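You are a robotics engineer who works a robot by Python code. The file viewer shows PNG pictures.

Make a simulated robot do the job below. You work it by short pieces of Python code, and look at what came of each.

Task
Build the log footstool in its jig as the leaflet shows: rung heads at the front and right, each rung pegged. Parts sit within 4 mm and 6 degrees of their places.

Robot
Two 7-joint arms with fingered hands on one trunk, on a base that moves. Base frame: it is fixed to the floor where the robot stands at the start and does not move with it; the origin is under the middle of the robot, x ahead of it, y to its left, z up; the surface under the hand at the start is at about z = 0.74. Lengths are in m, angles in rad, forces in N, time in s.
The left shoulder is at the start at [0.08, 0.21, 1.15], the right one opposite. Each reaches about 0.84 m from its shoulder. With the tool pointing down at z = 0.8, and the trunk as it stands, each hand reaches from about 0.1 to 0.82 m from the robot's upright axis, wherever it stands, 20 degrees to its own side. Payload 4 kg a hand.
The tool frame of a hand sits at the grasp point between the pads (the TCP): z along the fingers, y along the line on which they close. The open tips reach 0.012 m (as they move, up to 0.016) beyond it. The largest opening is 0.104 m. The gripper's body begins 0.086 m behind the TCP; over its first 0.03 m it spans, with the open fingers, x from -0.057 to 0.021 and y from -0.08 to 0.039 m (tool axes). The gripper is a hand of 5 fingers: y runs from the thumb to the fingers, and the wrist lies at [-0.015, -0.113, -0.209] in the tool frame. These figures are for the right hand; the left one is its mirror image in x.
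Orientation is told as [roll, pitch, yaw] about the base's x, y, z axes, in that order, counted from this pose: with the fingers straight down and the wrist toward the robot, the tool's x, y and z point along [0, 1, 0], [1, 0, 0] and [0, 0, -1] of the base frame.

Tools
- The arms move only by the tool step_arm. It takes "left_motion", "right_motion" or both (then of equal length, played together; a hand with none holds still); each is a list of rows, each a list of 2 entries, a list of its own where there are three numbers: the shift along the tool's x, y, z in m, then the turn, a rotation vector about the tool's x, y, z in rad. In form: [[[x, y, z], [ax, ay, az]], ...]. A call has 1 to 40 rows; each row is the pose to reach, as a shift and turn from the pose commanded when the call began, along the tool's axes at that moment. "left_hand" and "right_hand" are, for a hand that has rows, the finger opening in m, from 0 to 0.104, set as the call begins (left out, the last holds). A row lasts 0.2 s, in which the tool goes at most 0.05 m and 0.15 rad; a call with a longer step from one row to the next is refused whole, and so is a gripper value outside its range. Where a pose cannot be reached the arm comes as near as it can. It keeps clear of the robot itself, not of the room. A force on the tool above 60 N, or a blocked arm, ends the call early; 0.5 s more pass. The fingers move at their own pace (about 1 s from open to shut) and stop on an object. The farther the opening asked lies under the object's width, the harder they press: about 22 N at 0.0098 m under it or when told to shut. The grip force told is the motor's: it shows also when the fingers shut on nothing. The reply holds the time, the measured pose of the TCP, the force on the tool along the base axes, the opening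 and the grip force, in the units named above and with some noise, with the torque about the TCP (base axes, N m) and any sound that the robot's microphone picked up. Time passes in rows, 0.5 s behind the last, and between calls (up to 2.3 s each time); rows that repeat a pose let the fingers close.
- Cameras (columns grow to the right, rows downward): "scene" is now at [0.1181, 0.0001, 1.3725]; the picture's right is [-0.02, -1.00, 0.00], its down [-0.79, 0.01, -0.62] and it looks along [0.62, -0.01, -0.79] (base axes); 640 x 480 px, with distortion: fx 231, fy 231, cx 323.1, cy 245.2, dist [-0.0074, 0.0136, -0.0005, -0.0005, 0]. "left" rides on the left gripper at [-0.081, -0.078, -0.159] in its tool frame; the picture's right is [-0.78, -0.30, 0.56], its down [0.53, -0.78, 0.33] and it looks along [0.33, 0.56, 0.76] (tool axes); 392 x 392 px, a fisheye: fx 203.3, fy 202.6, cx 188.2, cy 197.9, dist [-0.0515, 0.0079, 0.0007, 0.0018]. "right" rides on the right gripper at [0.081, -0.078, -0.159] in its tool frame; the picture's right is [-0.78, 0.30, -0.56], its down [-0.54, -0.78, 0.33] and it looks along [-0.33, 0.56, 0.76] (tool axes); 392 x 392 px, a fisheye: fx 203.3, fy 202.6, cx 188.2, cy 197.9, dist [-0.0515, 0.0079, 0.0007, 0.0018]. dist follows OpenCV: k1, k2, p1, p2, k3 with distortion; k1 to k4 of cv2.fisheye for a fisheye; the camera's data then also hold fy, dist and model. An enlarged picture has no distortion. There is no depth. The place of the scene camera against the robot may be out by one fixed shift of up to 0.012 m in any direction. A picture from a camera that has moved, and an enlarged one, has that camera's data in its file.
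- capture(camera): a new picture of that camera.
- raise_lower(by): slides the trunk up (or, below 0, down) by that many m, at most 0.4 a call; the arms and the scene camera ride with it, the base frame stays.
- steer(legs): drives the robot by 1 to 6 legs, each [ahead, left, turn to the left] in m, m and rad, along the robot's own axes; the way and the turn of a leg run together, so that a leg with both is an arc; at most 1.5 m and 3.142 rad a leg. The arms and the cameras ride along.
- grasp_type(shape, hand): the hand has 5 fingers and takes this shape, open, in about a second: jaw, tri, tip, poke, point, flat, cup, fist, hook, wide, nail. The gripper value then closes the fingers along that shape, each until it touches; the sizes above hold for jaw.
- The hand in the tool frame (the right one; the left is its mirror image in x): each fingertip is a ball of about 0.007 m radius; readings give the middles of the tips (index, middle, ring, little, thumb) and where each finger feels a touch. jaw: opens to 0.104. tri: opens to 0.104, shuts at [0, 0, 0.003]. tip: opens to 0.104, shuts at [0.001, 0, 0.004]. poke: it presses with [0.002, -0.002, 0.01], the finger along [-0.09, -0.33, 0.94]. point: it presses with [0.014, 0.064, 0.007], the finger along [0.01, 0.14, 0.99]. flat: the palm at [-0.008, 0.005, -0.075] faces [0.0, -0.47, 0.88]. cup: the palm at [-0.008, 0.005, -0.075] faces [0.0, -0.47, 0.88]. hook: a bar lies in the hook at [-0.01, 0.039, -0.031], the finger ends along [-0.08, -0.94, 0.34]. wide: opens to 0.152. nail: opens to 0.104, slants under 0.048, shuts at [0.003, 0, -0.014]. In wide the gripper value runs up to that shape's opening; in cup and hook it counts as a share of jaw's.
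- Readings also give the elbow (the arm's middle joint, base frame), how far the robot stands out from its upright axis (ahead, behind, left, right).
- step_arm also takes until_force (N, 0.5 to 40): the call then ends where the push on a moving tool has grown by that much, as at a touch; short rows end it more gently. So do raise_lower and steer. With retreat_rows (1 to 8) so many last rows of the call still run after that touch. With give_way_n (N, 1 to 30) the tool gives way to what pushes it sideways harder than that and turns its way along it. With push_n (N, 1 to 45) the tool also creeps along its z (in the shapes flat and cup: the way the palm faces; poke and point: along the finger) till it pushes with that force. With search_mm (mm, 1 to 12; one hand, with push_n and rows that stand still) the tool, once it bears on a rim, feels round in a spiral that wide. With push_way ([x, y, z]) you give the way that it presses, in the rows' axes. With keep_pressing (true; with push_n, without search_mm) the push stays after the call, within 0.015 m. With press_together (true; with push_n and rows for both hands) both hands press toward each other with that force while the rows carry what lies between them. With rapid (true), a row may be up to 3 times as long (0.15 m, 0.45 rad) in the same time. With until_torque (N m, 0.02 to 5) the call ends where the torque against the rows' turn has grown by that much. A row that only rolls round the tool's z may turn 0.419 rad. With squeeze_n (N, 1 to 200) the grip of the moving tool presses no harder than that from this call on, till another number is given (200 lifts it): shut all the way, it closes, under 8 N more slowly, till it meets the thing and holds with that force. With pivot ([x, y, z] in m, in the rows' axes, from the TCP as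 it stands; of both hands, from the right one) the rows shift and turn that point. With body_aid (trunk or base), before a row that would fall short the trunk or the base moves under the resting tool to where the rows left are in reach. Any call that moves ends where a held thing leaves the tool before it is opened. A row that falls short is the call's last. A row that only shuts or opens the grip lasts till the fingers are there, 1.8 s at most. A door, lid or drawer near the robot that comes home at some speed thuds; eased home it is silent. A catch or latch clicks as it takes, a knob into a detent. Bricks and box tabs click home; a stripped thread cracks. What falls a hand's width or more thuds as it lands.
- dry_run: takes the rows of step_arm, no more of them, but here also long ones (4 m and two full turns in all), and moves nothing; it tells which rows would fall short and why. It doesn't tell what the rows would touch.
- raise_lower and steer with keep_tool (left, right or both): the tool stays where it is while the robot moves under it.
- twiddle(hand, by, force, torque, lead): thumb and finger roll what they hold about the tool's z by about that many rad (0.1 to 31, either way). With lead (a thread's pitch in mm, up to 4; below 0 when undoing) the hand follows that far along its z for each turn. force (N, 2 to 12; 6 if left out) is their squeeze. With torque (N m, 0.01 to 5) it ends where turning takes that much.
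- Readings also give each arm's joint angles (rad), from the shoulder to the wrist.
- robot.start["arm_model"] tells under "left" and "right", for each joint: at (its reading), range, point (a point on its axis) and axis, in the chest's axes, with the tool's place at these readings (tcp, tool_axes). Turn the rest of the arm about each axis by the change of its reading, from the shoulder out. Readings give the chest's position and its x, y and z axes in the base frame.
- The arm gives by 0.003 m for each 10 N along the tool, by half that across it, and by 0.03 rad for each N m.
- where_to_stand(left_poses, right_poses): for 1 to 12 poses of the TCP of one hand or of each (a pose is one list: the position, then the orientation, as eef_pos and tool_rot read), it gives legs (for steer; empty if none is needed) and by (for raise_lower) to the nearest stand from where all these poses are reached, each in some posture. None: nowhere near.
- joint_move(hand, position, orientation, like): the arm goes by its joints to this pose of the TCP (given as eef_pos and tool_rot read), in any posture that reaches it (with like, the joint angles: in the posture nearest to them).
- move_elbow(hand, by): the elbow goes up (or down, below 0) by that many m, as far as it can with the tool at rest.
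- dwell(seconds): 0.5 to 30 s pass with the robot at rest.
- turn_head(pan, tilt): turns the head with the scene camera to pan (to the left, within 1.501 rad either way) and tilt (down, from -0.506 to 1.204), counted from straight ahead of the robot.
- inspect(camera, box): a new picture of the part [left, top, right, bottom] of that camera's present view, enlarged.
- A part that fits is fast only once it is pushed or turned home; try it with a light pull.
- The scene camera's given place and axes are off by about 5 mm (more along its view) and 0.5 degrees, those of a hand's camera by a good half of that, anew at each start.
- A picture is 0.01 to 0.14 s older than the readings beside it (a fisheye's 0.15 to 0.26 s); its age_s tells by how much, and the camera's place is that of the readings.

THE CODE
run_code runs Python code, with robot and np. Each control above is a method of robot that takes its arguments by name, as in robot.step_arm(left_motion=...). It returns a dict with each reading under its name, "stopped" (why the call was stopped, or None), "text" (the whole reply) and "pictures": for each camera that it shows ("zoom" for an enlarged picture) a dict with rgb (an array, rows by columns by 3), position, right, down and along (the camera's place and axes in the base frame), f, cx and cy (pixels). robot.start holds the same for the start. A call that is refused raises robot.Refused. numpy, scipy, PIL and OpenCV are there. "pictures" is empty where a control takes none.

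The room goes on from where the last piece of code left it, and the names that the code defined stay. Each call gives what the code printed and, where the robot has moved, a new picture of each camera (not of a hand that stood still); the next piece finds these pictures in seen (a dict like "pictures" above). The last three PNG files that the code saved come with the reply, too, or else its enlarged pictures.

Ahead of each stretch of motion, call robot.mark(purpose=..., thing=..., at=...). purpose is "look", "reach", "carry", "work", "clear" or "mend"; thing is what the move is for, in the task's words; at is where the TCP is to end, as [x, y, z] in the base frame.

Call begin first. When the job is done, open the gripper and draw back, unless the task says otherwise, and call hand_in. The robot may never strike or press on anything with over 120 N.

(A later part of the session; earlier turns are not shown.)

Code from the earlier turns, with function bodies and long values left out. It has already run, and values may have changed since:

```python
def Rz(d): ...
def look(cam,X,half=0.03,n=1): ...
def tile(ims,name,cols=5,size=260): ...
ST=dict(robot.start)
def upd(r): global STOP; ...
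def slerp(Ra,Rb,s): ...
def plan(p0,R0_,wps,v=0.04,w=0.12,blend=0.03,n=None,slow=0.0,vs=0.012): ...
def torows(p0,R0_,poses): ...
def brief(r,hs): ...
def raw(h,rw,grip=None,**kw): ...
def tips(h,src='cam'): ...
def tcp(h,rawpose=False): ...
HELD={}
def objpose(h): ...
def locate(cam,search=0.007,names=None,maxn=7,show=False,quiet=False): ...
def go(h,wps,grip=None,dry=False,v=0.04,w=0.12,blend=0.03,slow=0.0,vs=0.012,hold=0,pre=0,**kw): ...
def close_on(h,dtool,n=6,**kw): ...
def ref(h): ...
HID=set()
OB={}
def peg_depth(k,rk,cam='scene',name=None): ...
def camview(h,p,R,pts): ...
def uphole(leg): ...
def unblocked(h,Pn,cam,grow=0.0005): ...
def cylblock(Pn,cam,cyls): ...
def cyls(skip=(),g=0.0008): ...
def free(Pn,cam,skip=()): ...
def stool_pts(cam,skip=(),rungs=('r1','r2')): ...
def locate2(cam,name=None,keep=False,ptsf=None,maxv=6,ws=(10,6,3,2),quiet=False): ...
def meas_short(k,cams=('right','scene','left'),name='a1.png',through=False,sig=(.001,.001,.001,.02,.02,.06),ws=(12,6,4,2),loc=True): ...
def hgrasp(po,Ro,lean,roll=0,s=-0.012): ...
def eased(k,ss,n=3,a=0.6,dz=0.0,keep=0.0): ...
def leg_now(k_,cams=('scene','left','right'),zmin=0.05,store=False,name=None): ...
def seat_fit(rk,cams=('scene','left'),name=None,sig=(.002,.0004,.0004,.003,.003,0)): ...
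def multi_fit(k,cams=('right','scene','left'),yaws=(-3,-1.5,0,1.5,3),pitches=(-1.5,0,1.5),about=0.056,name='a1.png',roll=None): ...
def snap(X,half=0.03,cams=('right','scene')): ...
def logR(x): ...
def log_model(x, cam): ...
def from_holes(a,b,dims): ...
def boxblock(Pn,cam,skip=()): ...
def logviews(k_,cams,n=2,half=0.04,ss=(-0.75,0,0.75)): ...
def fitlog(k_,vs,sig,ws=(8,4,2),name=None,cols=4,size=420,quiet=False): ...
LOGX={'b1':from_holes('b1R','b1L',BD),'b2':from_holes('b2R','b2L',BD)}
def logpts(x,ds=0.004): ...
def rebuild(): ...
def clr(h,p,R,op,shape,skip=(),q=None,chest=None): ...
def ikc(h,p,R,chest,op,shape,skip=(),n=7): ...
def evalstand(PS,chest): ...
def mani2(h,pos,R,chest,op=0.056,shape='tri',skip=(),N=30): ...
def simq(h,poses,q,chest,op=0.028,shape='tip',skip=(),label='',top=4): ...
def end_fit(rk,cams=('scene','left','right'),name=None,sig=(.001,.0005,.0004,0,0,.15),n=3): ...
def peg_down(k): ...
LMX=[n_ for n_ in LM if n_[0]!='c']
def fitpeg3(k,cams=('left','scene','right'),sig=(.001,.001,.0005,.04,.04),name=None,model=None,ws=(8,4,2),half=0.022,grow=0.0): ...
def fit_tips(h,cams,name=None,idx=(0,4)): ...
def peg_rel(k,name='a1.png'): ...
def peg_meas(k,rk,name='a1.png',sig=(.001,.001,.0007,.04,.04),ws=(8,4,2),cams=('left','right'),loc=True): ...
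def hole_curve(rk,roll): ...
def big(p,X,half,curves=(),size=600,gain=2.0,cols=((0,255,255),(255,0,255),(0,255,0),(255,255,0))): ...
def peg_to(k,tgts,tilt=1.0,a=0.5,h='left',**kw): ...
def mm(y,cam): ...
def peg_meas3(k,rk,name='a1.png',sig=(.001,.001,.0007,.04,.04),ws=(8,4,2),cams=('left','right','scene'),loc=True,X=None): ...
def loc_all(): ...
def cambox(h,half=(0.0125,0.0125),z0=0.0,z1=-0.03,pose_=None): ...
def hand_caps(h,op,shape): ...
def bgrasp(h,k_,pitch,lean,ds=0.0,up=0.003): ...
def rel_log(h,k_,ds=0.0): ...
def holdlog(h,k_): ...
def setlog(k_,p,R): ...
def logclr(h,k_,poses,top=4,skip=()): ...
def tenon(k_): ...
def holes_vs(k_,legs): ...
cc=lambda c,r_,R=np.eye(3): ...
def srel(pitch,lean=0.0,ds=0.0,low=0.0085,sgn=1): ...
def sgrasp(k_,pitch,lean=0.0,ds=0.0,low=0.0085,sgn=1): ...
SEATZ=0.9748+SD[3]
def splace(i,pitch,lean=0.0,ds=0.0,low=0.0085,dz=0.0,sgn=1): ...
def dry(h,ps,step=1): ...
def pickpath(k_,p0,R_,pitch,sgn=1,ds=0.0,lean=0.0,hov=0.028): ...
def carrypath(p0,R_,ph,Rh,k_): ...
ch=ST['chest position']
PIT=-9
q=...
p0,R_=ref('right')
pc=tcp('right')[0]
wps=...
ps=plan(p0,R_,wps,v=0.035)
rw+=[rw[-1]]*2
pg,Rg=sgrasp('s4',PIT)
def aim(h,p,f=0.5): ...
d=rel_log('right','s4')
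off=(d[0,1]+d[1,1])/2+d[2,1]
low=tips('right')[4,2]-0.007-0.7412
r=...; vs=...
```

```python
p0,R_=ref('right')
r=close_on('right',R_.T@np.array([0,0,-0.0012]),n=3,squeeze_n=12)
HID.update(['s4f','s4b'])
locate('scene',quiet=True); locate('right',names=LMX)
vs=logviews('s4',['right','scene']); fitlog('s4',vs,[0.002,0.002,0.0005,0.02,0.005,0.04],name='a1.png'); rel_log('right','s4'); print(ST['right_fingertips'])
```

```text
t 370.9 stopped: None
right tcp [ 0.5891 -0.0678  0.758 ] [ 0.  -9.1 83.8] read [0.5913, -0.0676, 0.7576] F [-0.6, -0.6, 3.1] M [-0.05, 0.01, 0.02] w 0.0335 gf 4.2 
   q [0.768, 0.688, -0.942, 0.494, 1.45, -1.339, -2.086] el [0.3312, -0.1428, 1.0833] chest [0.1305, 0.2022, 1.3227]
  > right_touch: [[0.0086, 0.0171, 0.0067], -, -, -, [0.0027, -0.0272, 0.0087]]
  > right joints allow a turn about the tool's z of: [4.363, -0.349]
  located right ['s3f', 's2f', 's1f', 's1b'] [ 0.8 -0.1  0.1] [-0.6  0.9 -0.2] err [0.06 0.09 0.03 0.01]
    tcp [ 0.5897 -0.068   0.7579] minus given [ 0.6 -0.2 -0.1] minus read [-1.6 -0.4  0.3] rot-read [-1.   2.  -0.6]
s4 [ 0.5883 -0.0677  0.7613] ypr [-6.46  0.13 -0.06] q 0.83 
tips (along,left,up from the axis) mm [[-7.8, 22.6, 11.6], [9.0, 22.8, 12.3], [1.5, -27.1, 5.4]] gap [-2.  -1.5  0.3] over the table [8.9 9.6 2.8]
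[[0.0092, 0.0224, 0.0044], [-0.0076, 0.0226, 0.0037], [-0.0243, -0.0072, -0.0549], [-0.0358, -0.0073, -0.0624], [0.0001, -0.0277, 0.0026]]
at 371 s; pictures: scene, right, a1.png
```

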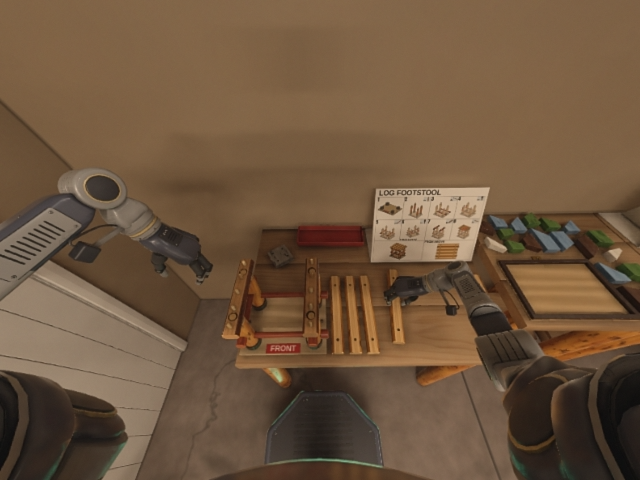

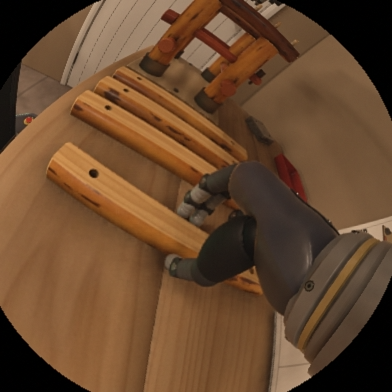

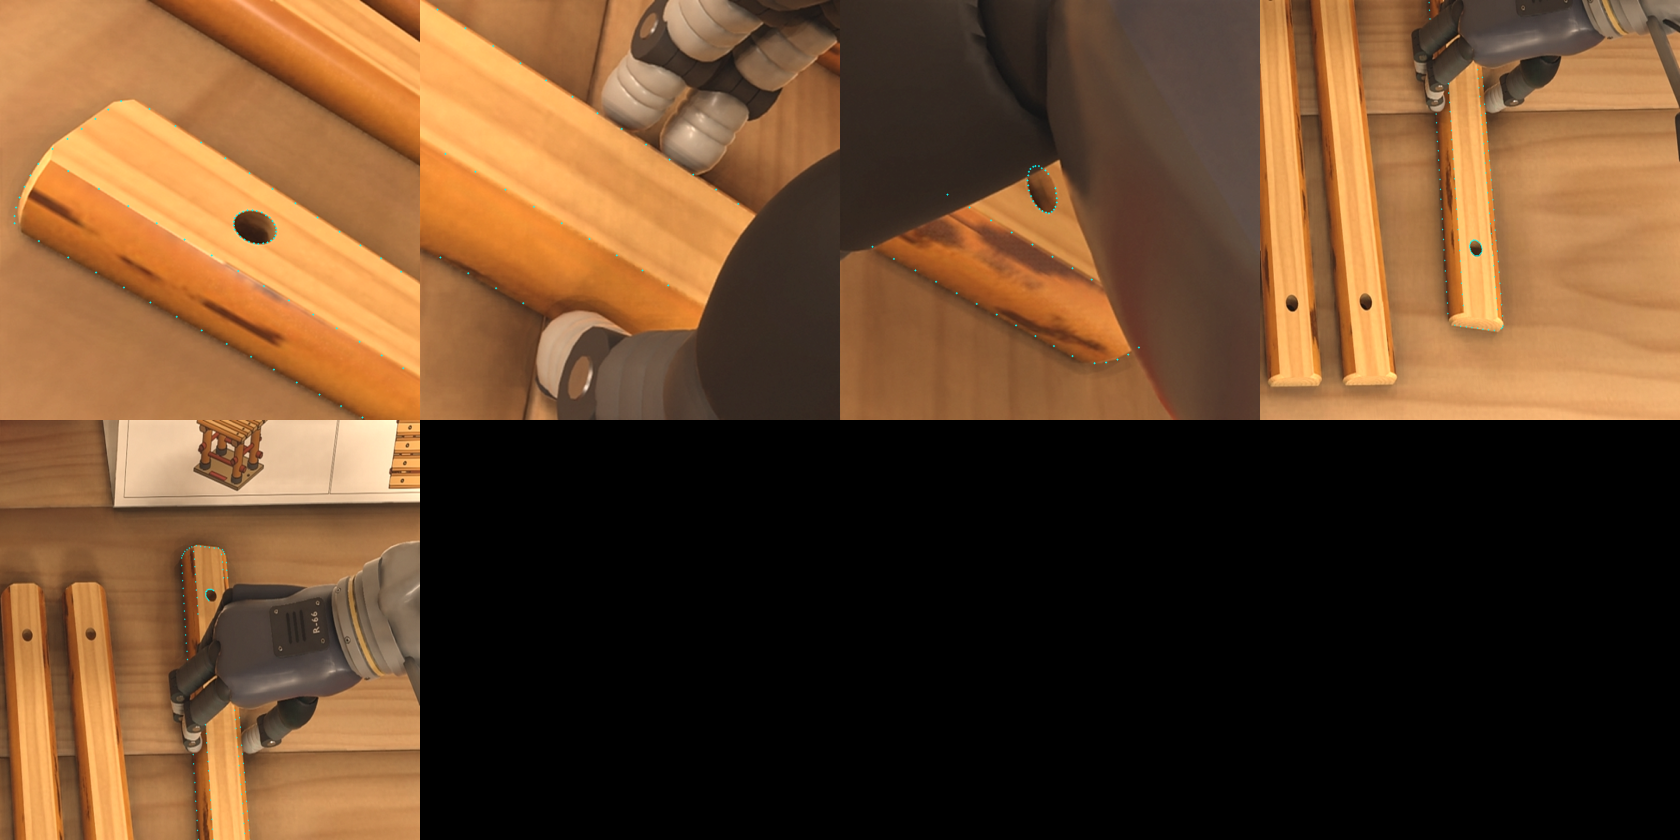

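```python
r=upd(robot.dwell(seconds=0.5)); brief(r,['right'])
locate('scene',quiet=True); locate('right',names=LMX)
vs=logviews('s4',['right','scene']); fitlog('s4',vs,[0.002,0.002,0.0005,0.02,0.005,0.04],name='a1.png'); rel_log('right','s4'); print(ST['right_fingertips'],ST['right_mean force'])
```

```text
t 371.4 stopped: None
right tcp [ 0.5887 -0.0679  0.7579] [ 0.  -9.2 83.8] read [0.5909, -0.0677, 0.7575] F [-0.7, 0.6, 2.2] M [0.0, -0.02, 0.03] w 0.0321 gf 11.9 
   q [0.768, 0.688, -0.941, 0.492, 1.452, -1.34, -2.087] el [0.3312, -0.1428, 1.0833] chest [0.1304, 0.2021, 1.3227]
  > right_touch: [[0.0079, 0.0167, 0.0046], [-0.009, 0.0166, 0.0047], -, -, [0.0, -0.0214, 0.0056]]
  located right ['s3f', 's2f', 's1f', 's1b'] [0.7 0.4 0.1] [-0.2  0.8 -1.2] err [0.03 0.06 0.03 0.  ]
    tcp [ 0.5894 -0.0676  0.7579] minus given [ 0.7  0.3 -0. ] minus read [-1.5  0.1  0.4] rot-read [-1.2  2.4 -1.6]
s4 [ 0.5882 -0.0679  0.7612] ypr [-6.55 -0.04  0.  ] q 0.8 
tips (along,left,up from the axis) mm [[-6.9, 21.9, 11.4], [9.8, 21.1, 12.0], [1.5, -25.0, 5.4]] gap [-2.7 -3.1 -1.8] over the table [8.6 9.1 2.5]
[[0.008, 0.0211, 0.0045], [-0.0087, 0.0203, 0.0038], [-0.0253, -0.0071, -0.058], [-0.0362, -0.0077, -0.0644], [-0.0002, -0.0263, 0.003]] [0.24, 0.02, 2.47]
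at 371 s; pictures: scene, a1.png
```

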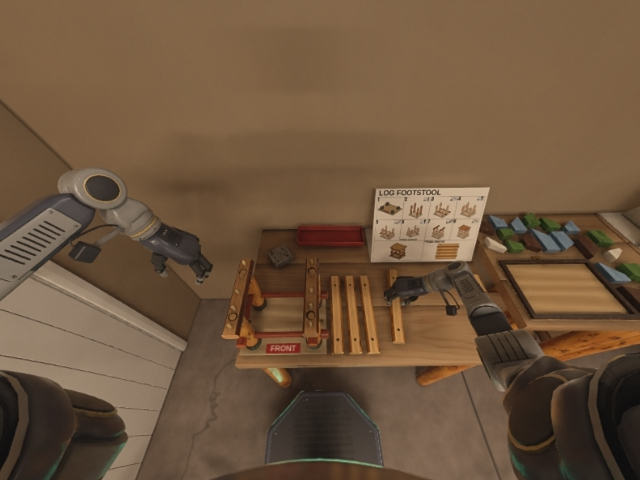

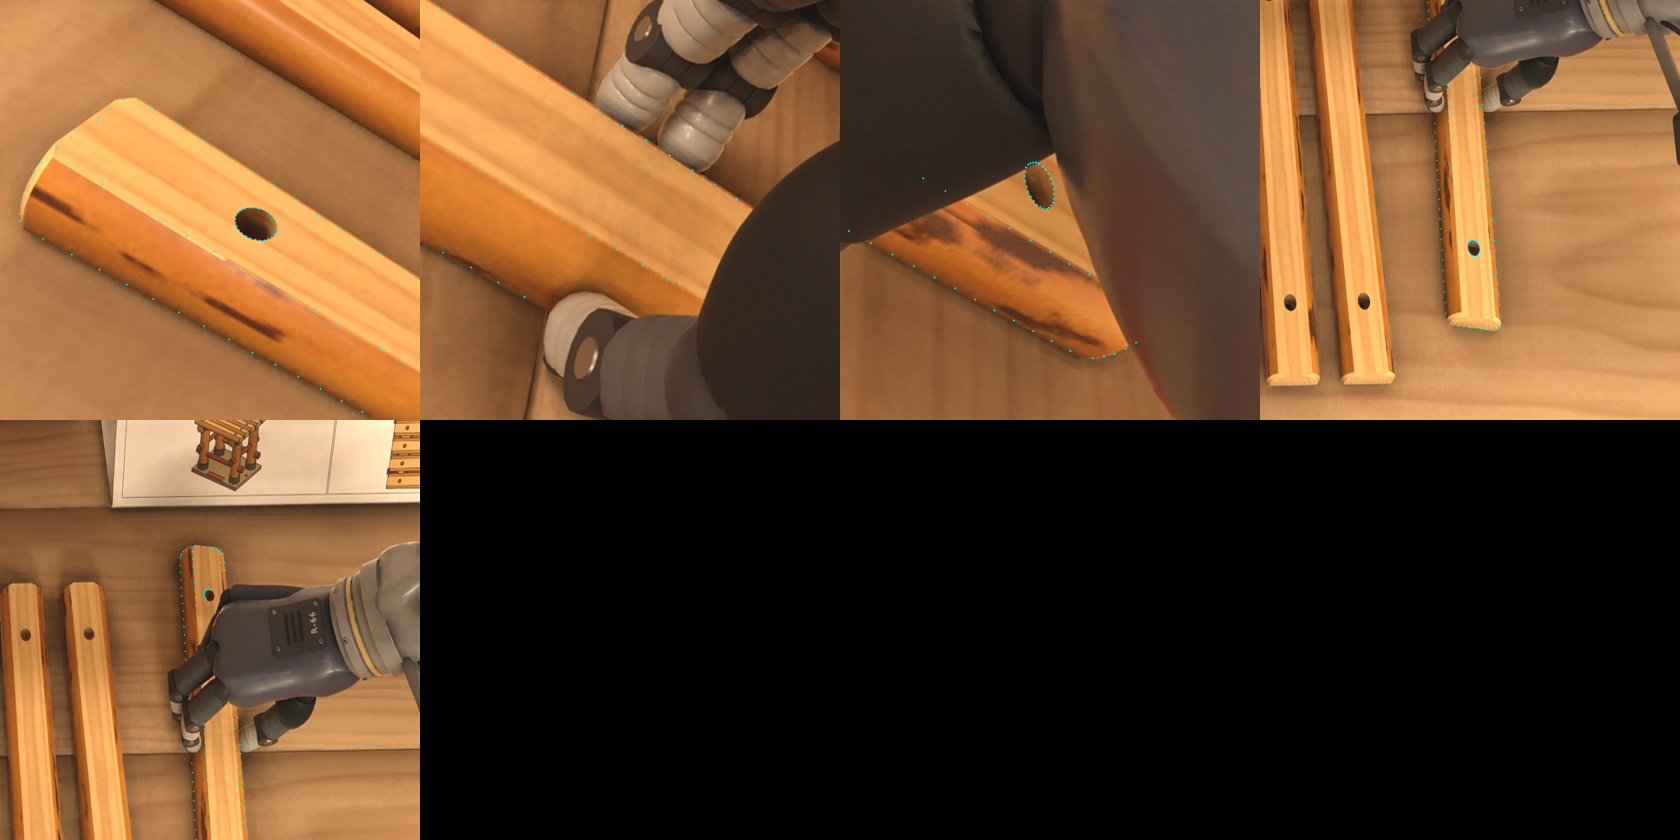

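```python
holdlog('right','s4'); p0,R_=ref('right')
robot.mark(purpose='carry',thing='first slat',at=[float(a) for a in splace(2,PIT)[0]])
r=go('right',[(p0+[0,0,0.03],R_)],v=0.008,hold=2)
setlog('s4',*objpose('right')); locate('scene',quiet=True); locate('right',names=LMX); setlog('s4',*objpose('right')); print(LOGX['s4'][:3],np.degrees(LOGX['s4'][3:6]))
vs=logviews('s4',['right','scene']); fitlog('s4',vs,[0.002,0.002,0.002,0.02,0.05,0.1],ws=(14,8,4,2),name='a1.png'); rel_log('right','s4'); print(ST['right_fingertips'],ST['right_mean force'])
```

```text
t 372.6 stopped: stopped in row 4 (right hand): the held thing left the tool; the commanded pose is now the measured one
right tcp [ 0.5892 -0.0693  0.7753] [ 0.1 -9.2 83.7] read [0.5887, -0.069, 0.775] F [-0.3, -0.7, 0.1] M [-0.01, -0.05, 0.02] w 0.0145 gf 11.8 
   q [0.831, 0.668, -0.955, 0.613, 1.408, -1.375, -2.012] el [0.3168, -0.1488, 1.0775] chest [0.1308, 0.2018, 1.3227]
  > right joints allow a turn about the tool's z of: [4.538, -0.698]
  > stopped in row 4 (right hand): the held thing left the tool; the commanded pose is now the measured one
  located right ['s3f', 's2f', 's1f', 's1b'] [-0.6  1.   0.4] [-0.9  0.1  1.3] err [0.03 0.02 0.01 0.  ]
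    tcp [ 0.5884 -0.0683  0.7757] minus given [-0.8  1.   0.3] minus read [-0.3  0.7  0.7] rot-read [-0.4  2.6 -1. ]
[ 0.5871 -0.0686  0.779 ] [-6.5106 -0.0242  0.0444]
s4 [ 0.5876 -0.0688  0.7774] ypr [ -7.22  -0.31 -16.36] q 0.36 
tips (along,left,up from the axis) mm [[-7.4, 9.7, 16.5], [9.8, 7.7, 16.4], [0.2, -4.9, 12.9]] gap [ -8.3  -9.3 -13.6] over the table [27.1 27.6 27.8]
[[0.0079, 0.0088, 0.0019], [-0.0092, 0.0067, 0.001], [-0.0254, -0.0045, -0.0644], [-0.0369, -0.0061, -0.0699], [0.0006, -0.006, -0.0012]] [0.24, 0.02, 2.47]
at 373 s; pictures: scene, right, a1.png
```

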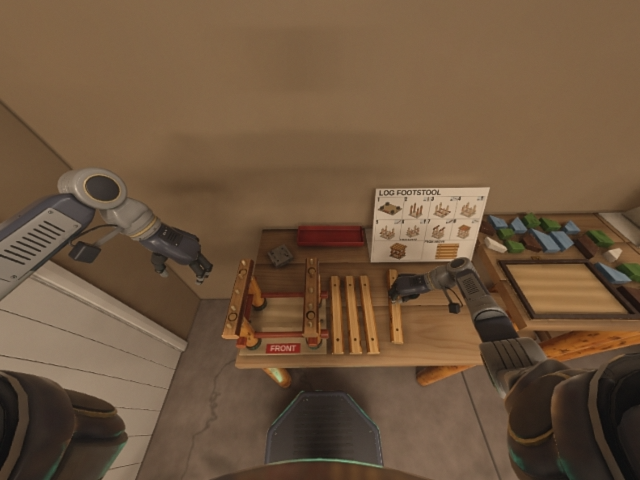

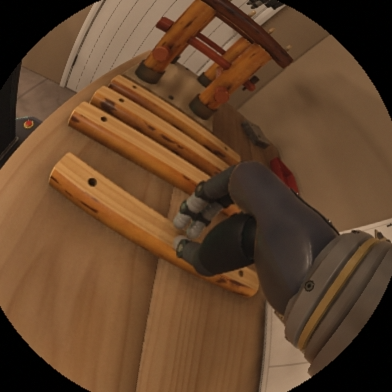

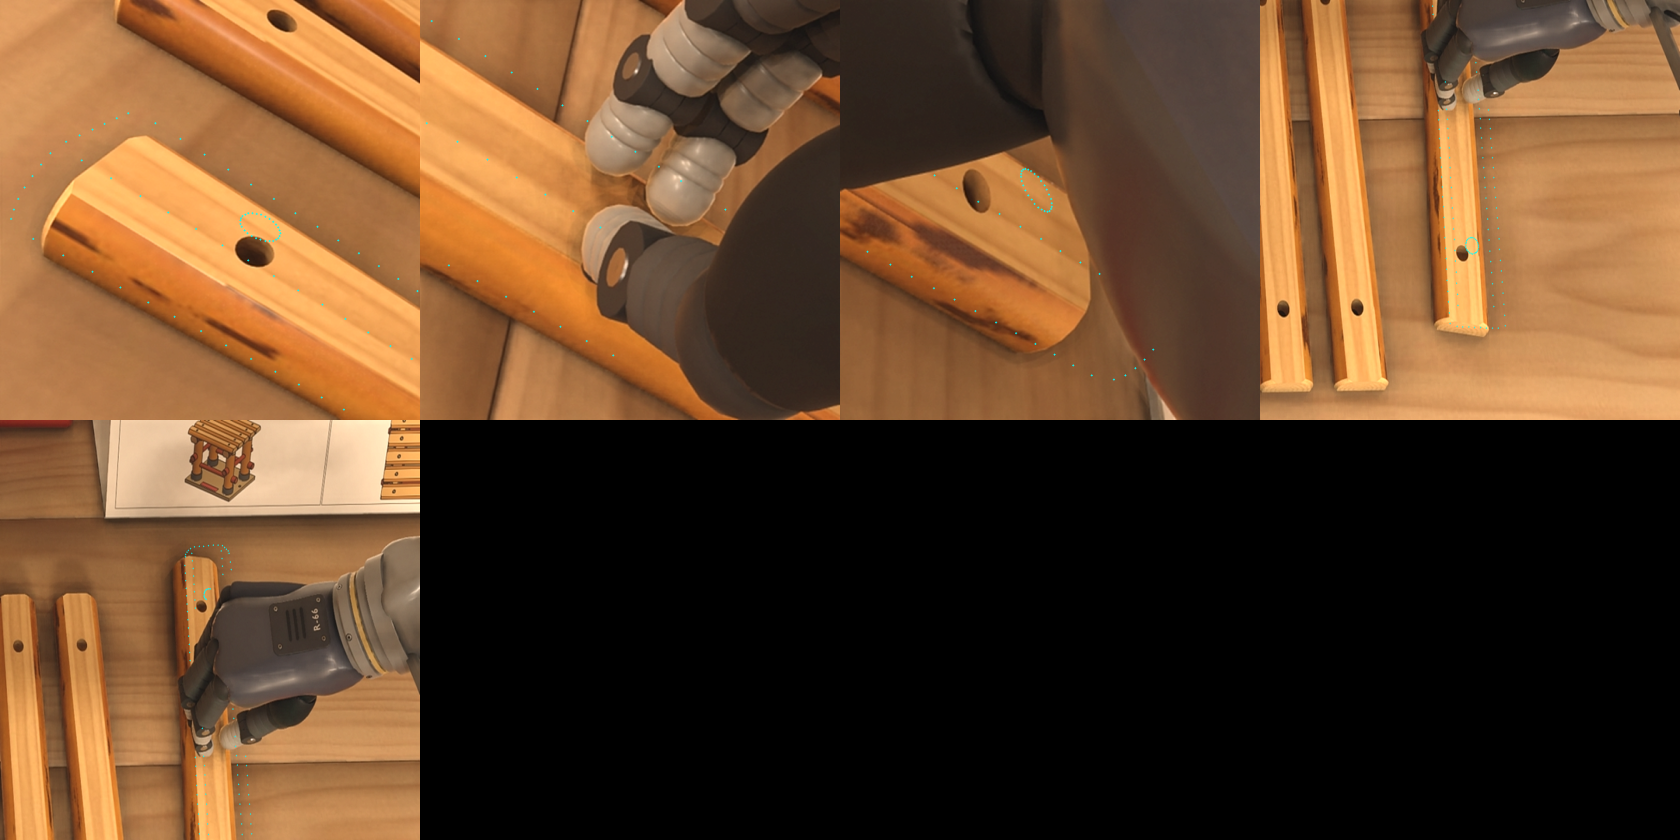

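```python
LOGX['s4'][:6]=[0.5882,-0.0679,0.761,np.radians(-6.5),0,0]
vs=logviews('s4',['right','scene']); fitlog('s4',vs,[0.003,0.003,0.0003,0.03,0.0,0.0],ws=(14,8,4,2),name='a1.png'); rel_log('right','s4')
ims=[]
for cam,k_,s_ in [('scene','s4',-1),('scene','s2',-1),('right','s4',-1),('right','s3',-1)]:
    x=LOGX[k_]; R=logR(x); c=x[:3]+R@[s_*x[6],0,-0.01]; a=np.linspace(np.arcsin((x[8]-x[9])/x[7]),np.arcsin(x[8]/x[7]),9)
    prof=np.array([x[:3]+R@[s_*x[6],sg*x[7]*np.cos(t),x[7]*np.sin(t)-x[8]] for t in a for sg in (1,-1)])
    v=look(cam,c,0.02,n=4); ims.append(big(v,c,0.028,[prof],size=700,gain=1.3))
tile(ims,'a2.png',2,700)
```

```text
s4 [ 0.5886 -0.0655  0.761 ] ypr [-7.36  0.    0.  ] q 0.79 
tips (along,left,up from the axis) mm [[-7.9, 6.1, 30.1], [9.2, 4.2, 30.6], [-0.3, -8.9, 30.8]] gap [3.3 3.5 4.6] over the table [27.1 27.6 27.8]
at 373 s; pictures: a1.png, a2.png
```

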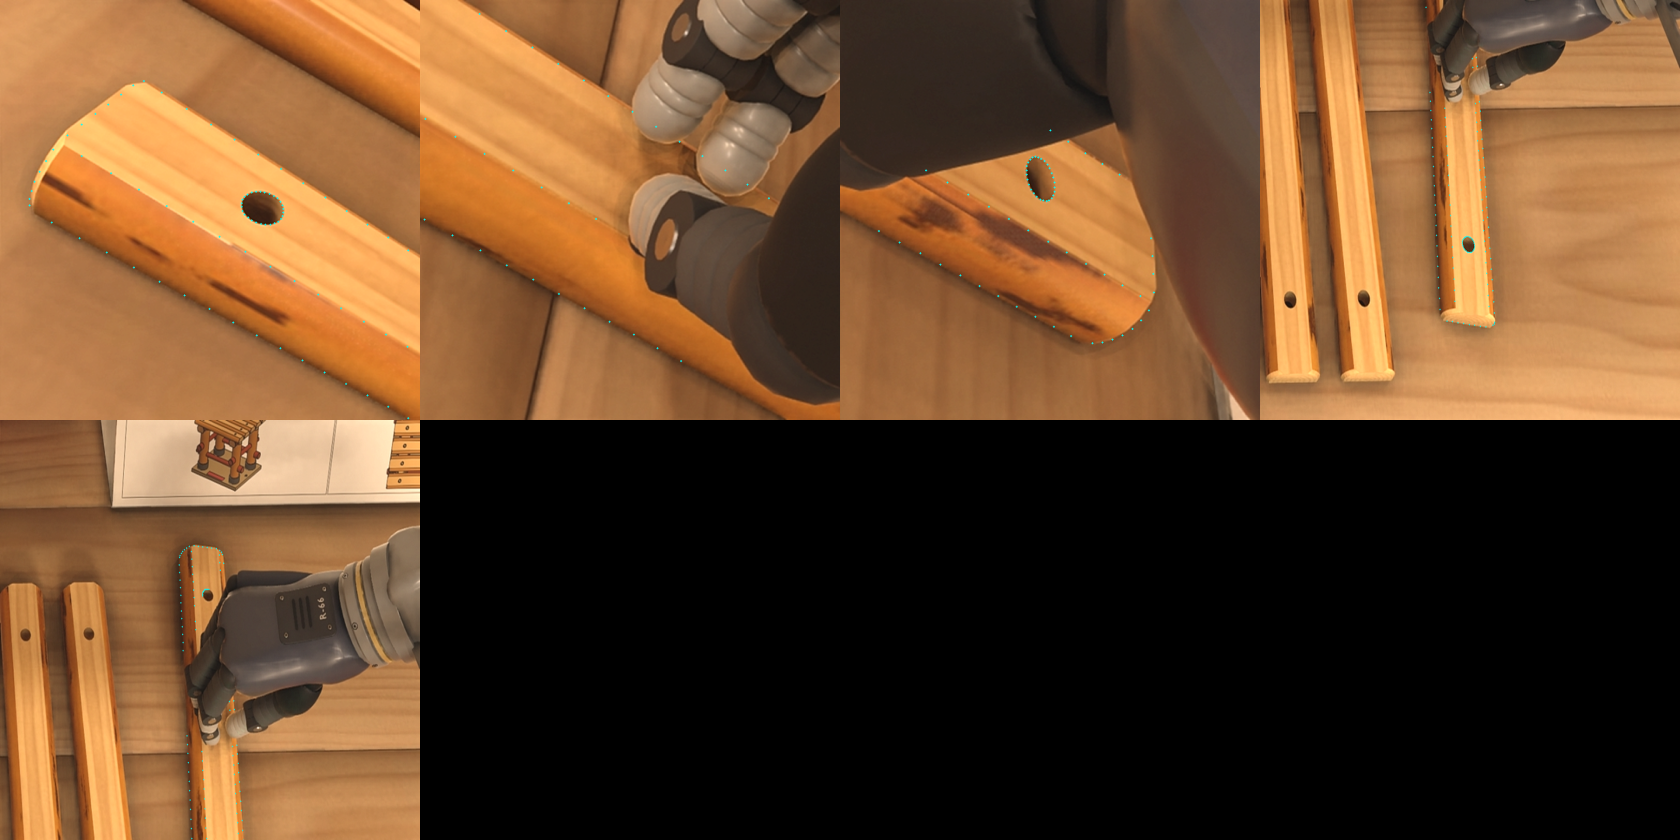

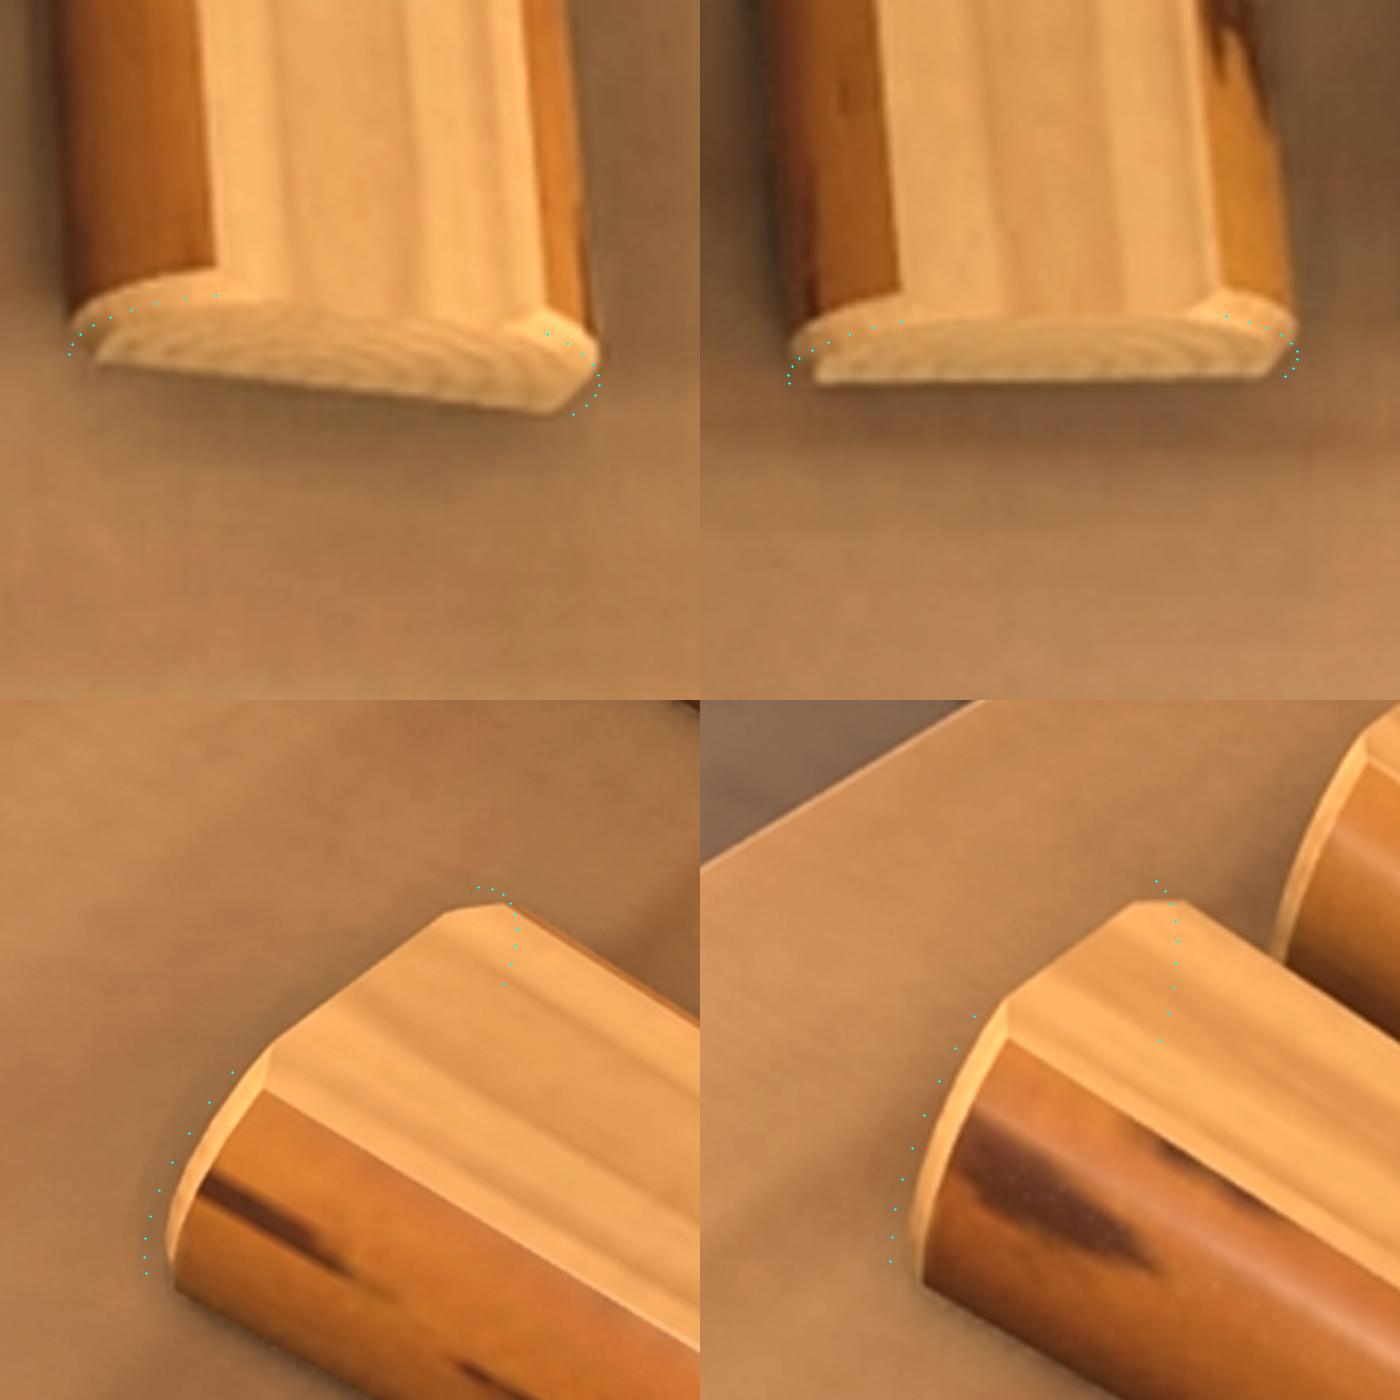

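```python
PIT=0; pg,Rg=sgrasp('s4',PIT,low=0.0075); p0,R_=ref('right'); print(pg,tcp('right')[0]-p0)
robot.mark(purpose='mend',thing='first slat',at=[float(a) for a in pg])
pa=aim('right',pg)
r=go('right',[(np.r_[pa[:2],p0[2]-0.002],Rg),(pa+[0,0,-0.001],Rg)],grip=0.05,v=0.008,w=0.06,blend=0.003,hold=1,until_force=4)
locate('scene',quiet=True); locate('right',names=LMX); d=rel_log('right','s4'); print(tcp('right')[0]-pg,ST['right_fingertips'])
```

```text
[ 0.5887 -0.0649  0.753 ] [-0.001  -0.0014  0.0011]
t 375.6 stopped: None
right tcp [ 0.5895 -0.0674  0.7519] [-0.1 -0.1 82.6] read [0.5911, -0.0645, 0.7522] F [0.3, -1.5, 1.7] M [0.02, 0.03, 0.03] w 0.0489 gf 0.0 
   q [0.822, 0.628, -1.011, 0.693, 1.271, -1.25, -1.885] el [0.3087, -0.1429, 1.0737] chest [0.1306, 0.202, 1.3227]
  > right_touch: [[0.0124, 0.0327, 0.0126], [-0.0116, 0.0306, 0.0116], -, -, -]
  > right joints allow a turn about the tool's z of: [4.189, -0.698]
  located right ['s3f', 's2f', 's2b', 's1f', 's1b'] [-0.2  1.3  1.1] [-0.9  0.1 -0.9] err [0.02 0.09 0.09 0.09 0.1 ]
    tcp [ 0.5894 -0.0663  0.7529] minus given [-0.1  1.1  1. ] minus read [-1.7 -1.8  0.7] rot-read [-1.9  1.2 -0.9]
tips (along,left,up from the axis) mm [[-7.4, 31.5, 3.8], [9.4, 30.7, 3.5], [0.5, -34.2, 3.6]] gap [4.3 3.5 7. ] over the table [0.7 0.5 0.6]
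[ 0.0006 -0.0014 -0.    ] [[0.0083, 0.0322, 0.004], [-0.0085, 0.0314, 0.0043], [-0.0247, -0.0065, -0.0554], [-0.0375, -0.0077, -0.0624], [0.0004, -0.0335, 0.0041]]
at 376 s; pictures: scene, right, 8276_zoom.png, 8278_zoom.png, 8280_zoom.png
```

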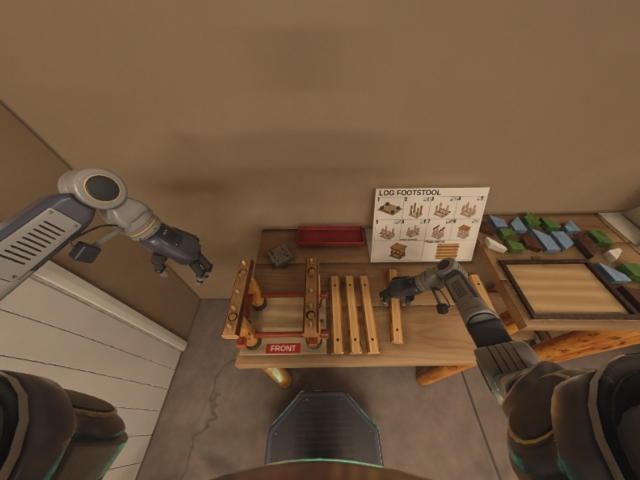

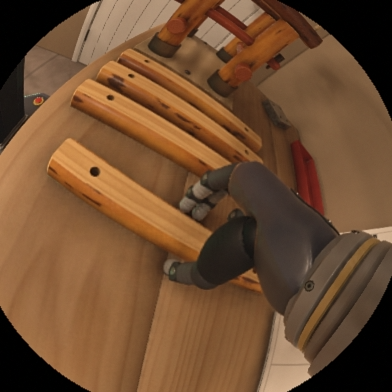

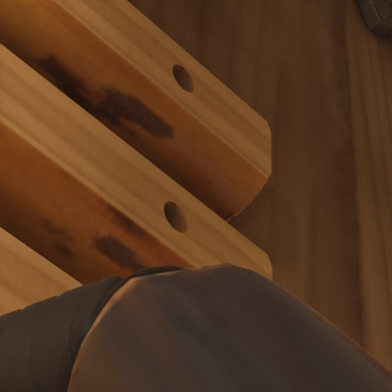

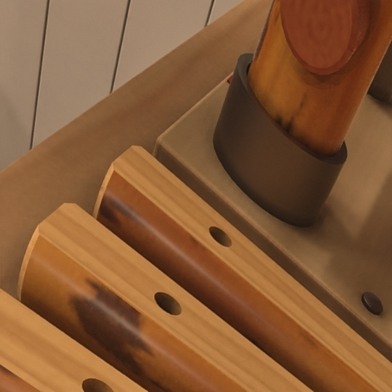

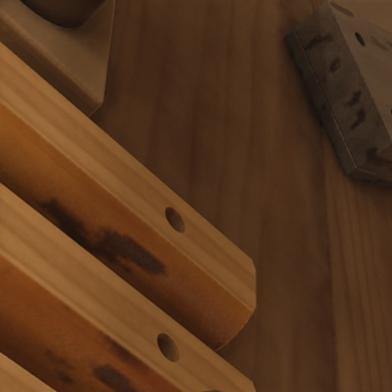

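```python
r=close_on('right',[0,0,0],n=5,squeeze_n=18)
locate('scene',quiet=True); locate('right',names=LMX,quiet=True)
vs=logviews('s4',['right','scene']); fitlog('s4',vs,[0.002,0.002,0.0005,0.02,0.005,0.04],name='a1.png'); d=rel_log('right','s4'); print(ST['right_fingertips'],ST['right_mean force'])
```

```text
t 377.2 stopped: None
right tcp [ 0.5902 -0.0672  0.7529] [-0.2 -0.1 82.5] read [0.5913, -0.0645, 0.7522] F [1.0, -0.2, 1.3] M [-0.05, 0.01, -0.06] w 0.0334 gf 17.6 
   q [0.822, 0.628, -1.011, 0.693, 1.269, -1.248, -1.881] el [0.3087, -0.1429, 1.0737] chest [0.1305, 0.202, 1.3227]
  > right_touch: [[0.0094, 0.0198, 0.0056], [-0.0075, 0.0204, 0.0046], -, -, [-0.0002, -0.0197, 0.0038]]
  > right joints allow a turn about the tool's z of: [4.189, -0.698]
s4 [ 0.5884 -0.0664  0.7609] ypr [-7.27  0.09 -0.28] q 0.87 
tips (along,left,up from the axis) mm [[-8.2, 24.3, 3.2], [9.5, 25.3, 3.6], [1.3, -25.0, 3.7]] gap [-2.9 -1.8 -2.1] over the table [0.  0.4 0.8]
[[0.0093, 0.0236, 0.0042], [-0.0084, 0.0247, 0.0038], [-0.0255, -0.0055, -0.0626], [-0.0359, -0.0073, -0.0677], [-0.0004, -0.0257, 0.0034]] [0.03, 0.2, 1.62]
at 377 s; pictures: scene, right, a1.png
```

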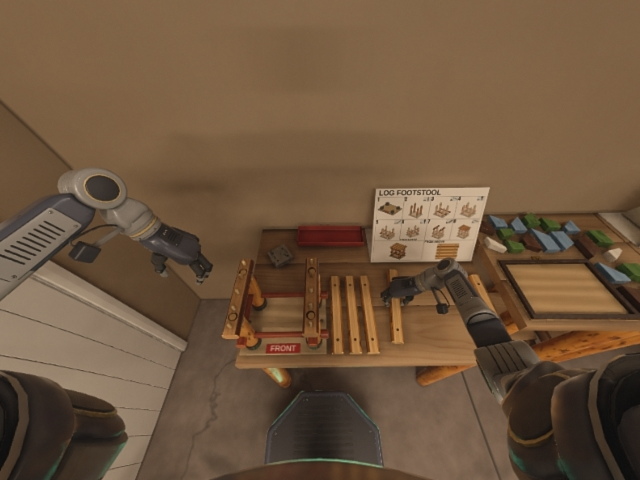

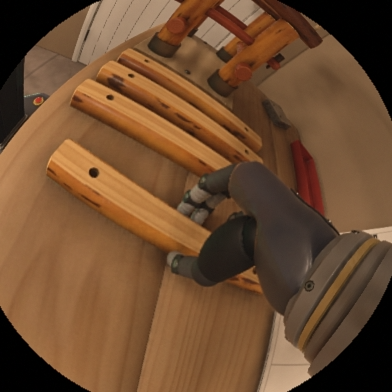

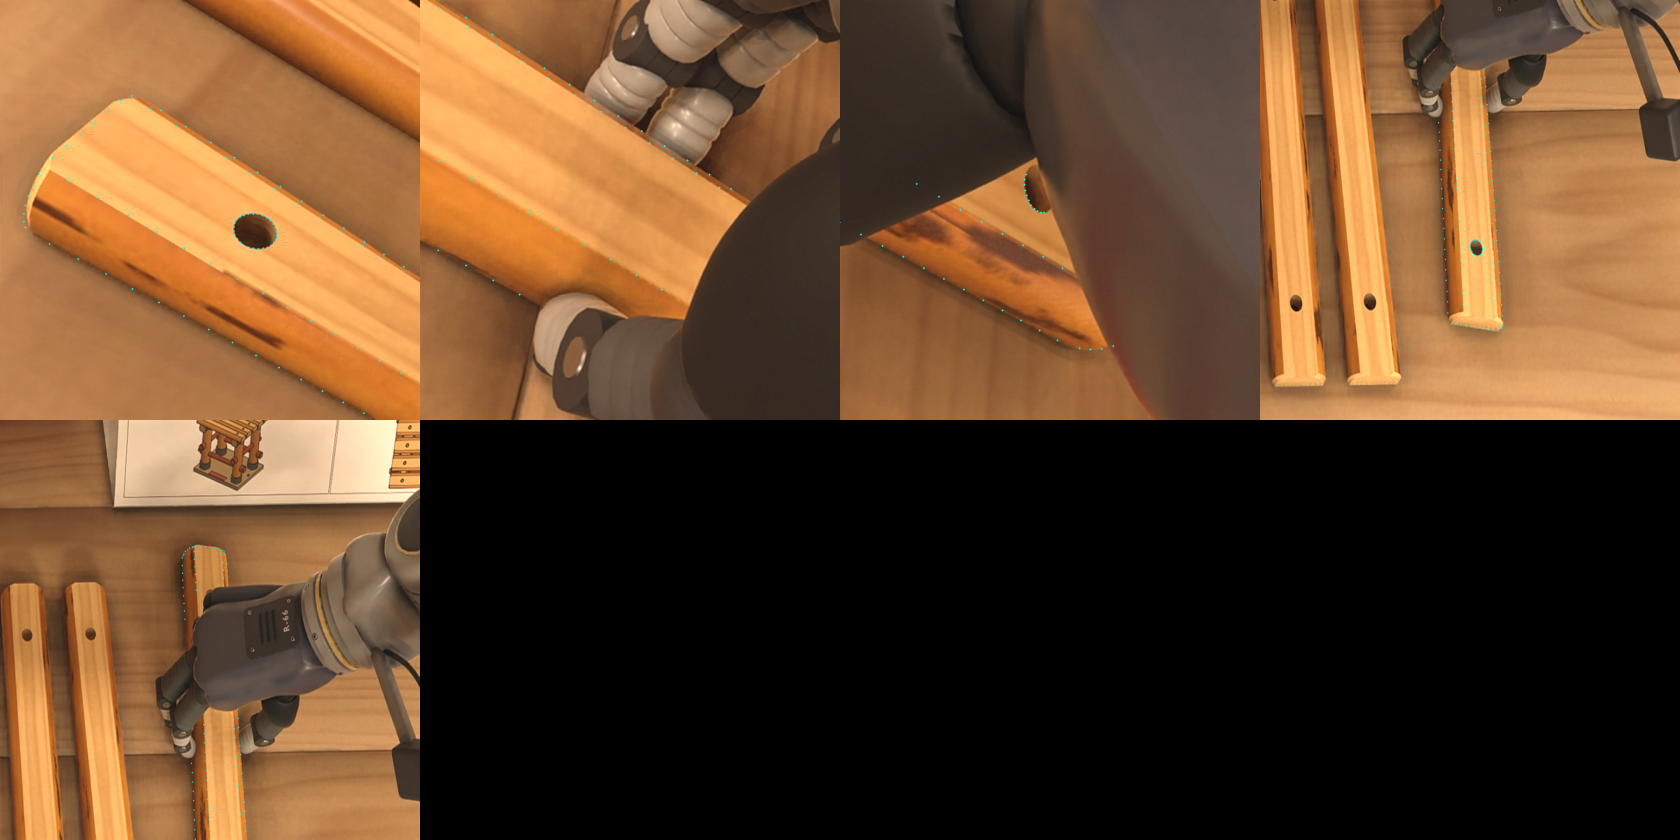

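```python
holdlog('right','s4'); p0,R_=ref('right')
robot.mark(purpose='carry',thing='first slat',at=[float(a) for a in splace(2,0,low=0.0075)[0]])
r=go('right',[(p0+[0,0,0.03],R_)],v=0.008,hold=2)
if r['stopped'] is None:
    setlog('s4',*objpose('right')); locate('scene',quiet=True); locate('right',names=LMX); setlog('s4',*objpose('right')); print(LOGX['s4'][:3],np.degrees(LOGX['s4'][3:6]))
    vs=logviews('s4',['right','scene']); fitlog('s4',vs,[0.002,0.002,0.002,0.02,0.05,0.1],ws=(14,8,4,2),name='a1.png'); rel_log('right','s4'); print(ST['right_fingertips'],ST['right_mean force'])
```

```text
t 378.6 stopped: None
right tcp [ 0.5889 -0.0664  0.7813] [-0.1 -0.1 82.6] read [0.5899, -0.065, 0.7807] F [-0.3, -1.6, 0.0] M [-0.03, 0.0, 0.03] w 0.0327 gf 18.2 
   q [0.892, 0.614, -1.026, 0.838, 1.22, -1.318, -1.794] el [0.302, -0.1479, 1.0707] chest [0.1307, 0.2019, 1.3227]
  > right_touch: [[0.0091, 0.0195, 0.0038], [-0.0082, 0.02, 0.0041], -, -, [0.0005, -0.0214, 0.0047]]
  > right joints allow a turn about the tool's z of: [4.363, -1.396]
  located right ['s3f', 's2f', 's1f', 's1b'] [-0.   0.9 -0.8] [-1.  -0.1  0.7] err [0.03 0.06 0.03 0.  ]
    tcp [ 0.5888 -0.0656  0.7804] minus given [-0.1  0.8 -0.8] minus read [-1.1 -0.6 -0.3] rot-read [-0.4  0.9  0.5]
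[ 0.5878 -0.0661  0.789 ] [-7.1193  0.0802 -0.2805]
s4 [ 0.5875 -0.0664  0.7882] ypr [-7.23  0.24  0.98] q 0.89 
tips (along,left,up from the axis) mm [[-8.0, 24.3, 3.3], [9.7, 25.4, 3.8], [1.6, -25.0, 5.0]] gap [-2.9 -1.7 -1.9] over the table [28.  28.5 28.8]
[[0.0093, 0.0236, 0.0042], [-0.0084, 0.0247, 0.0038], [-0.0253, -0.0042, -0.0652], [-0.0372, -0.0049, -0.0715], [-0.0004, -0.0257, 0.0034]] [-0.15, -0.06, -0.31]
at 379 s; pictures: scene, right, a1.png
```

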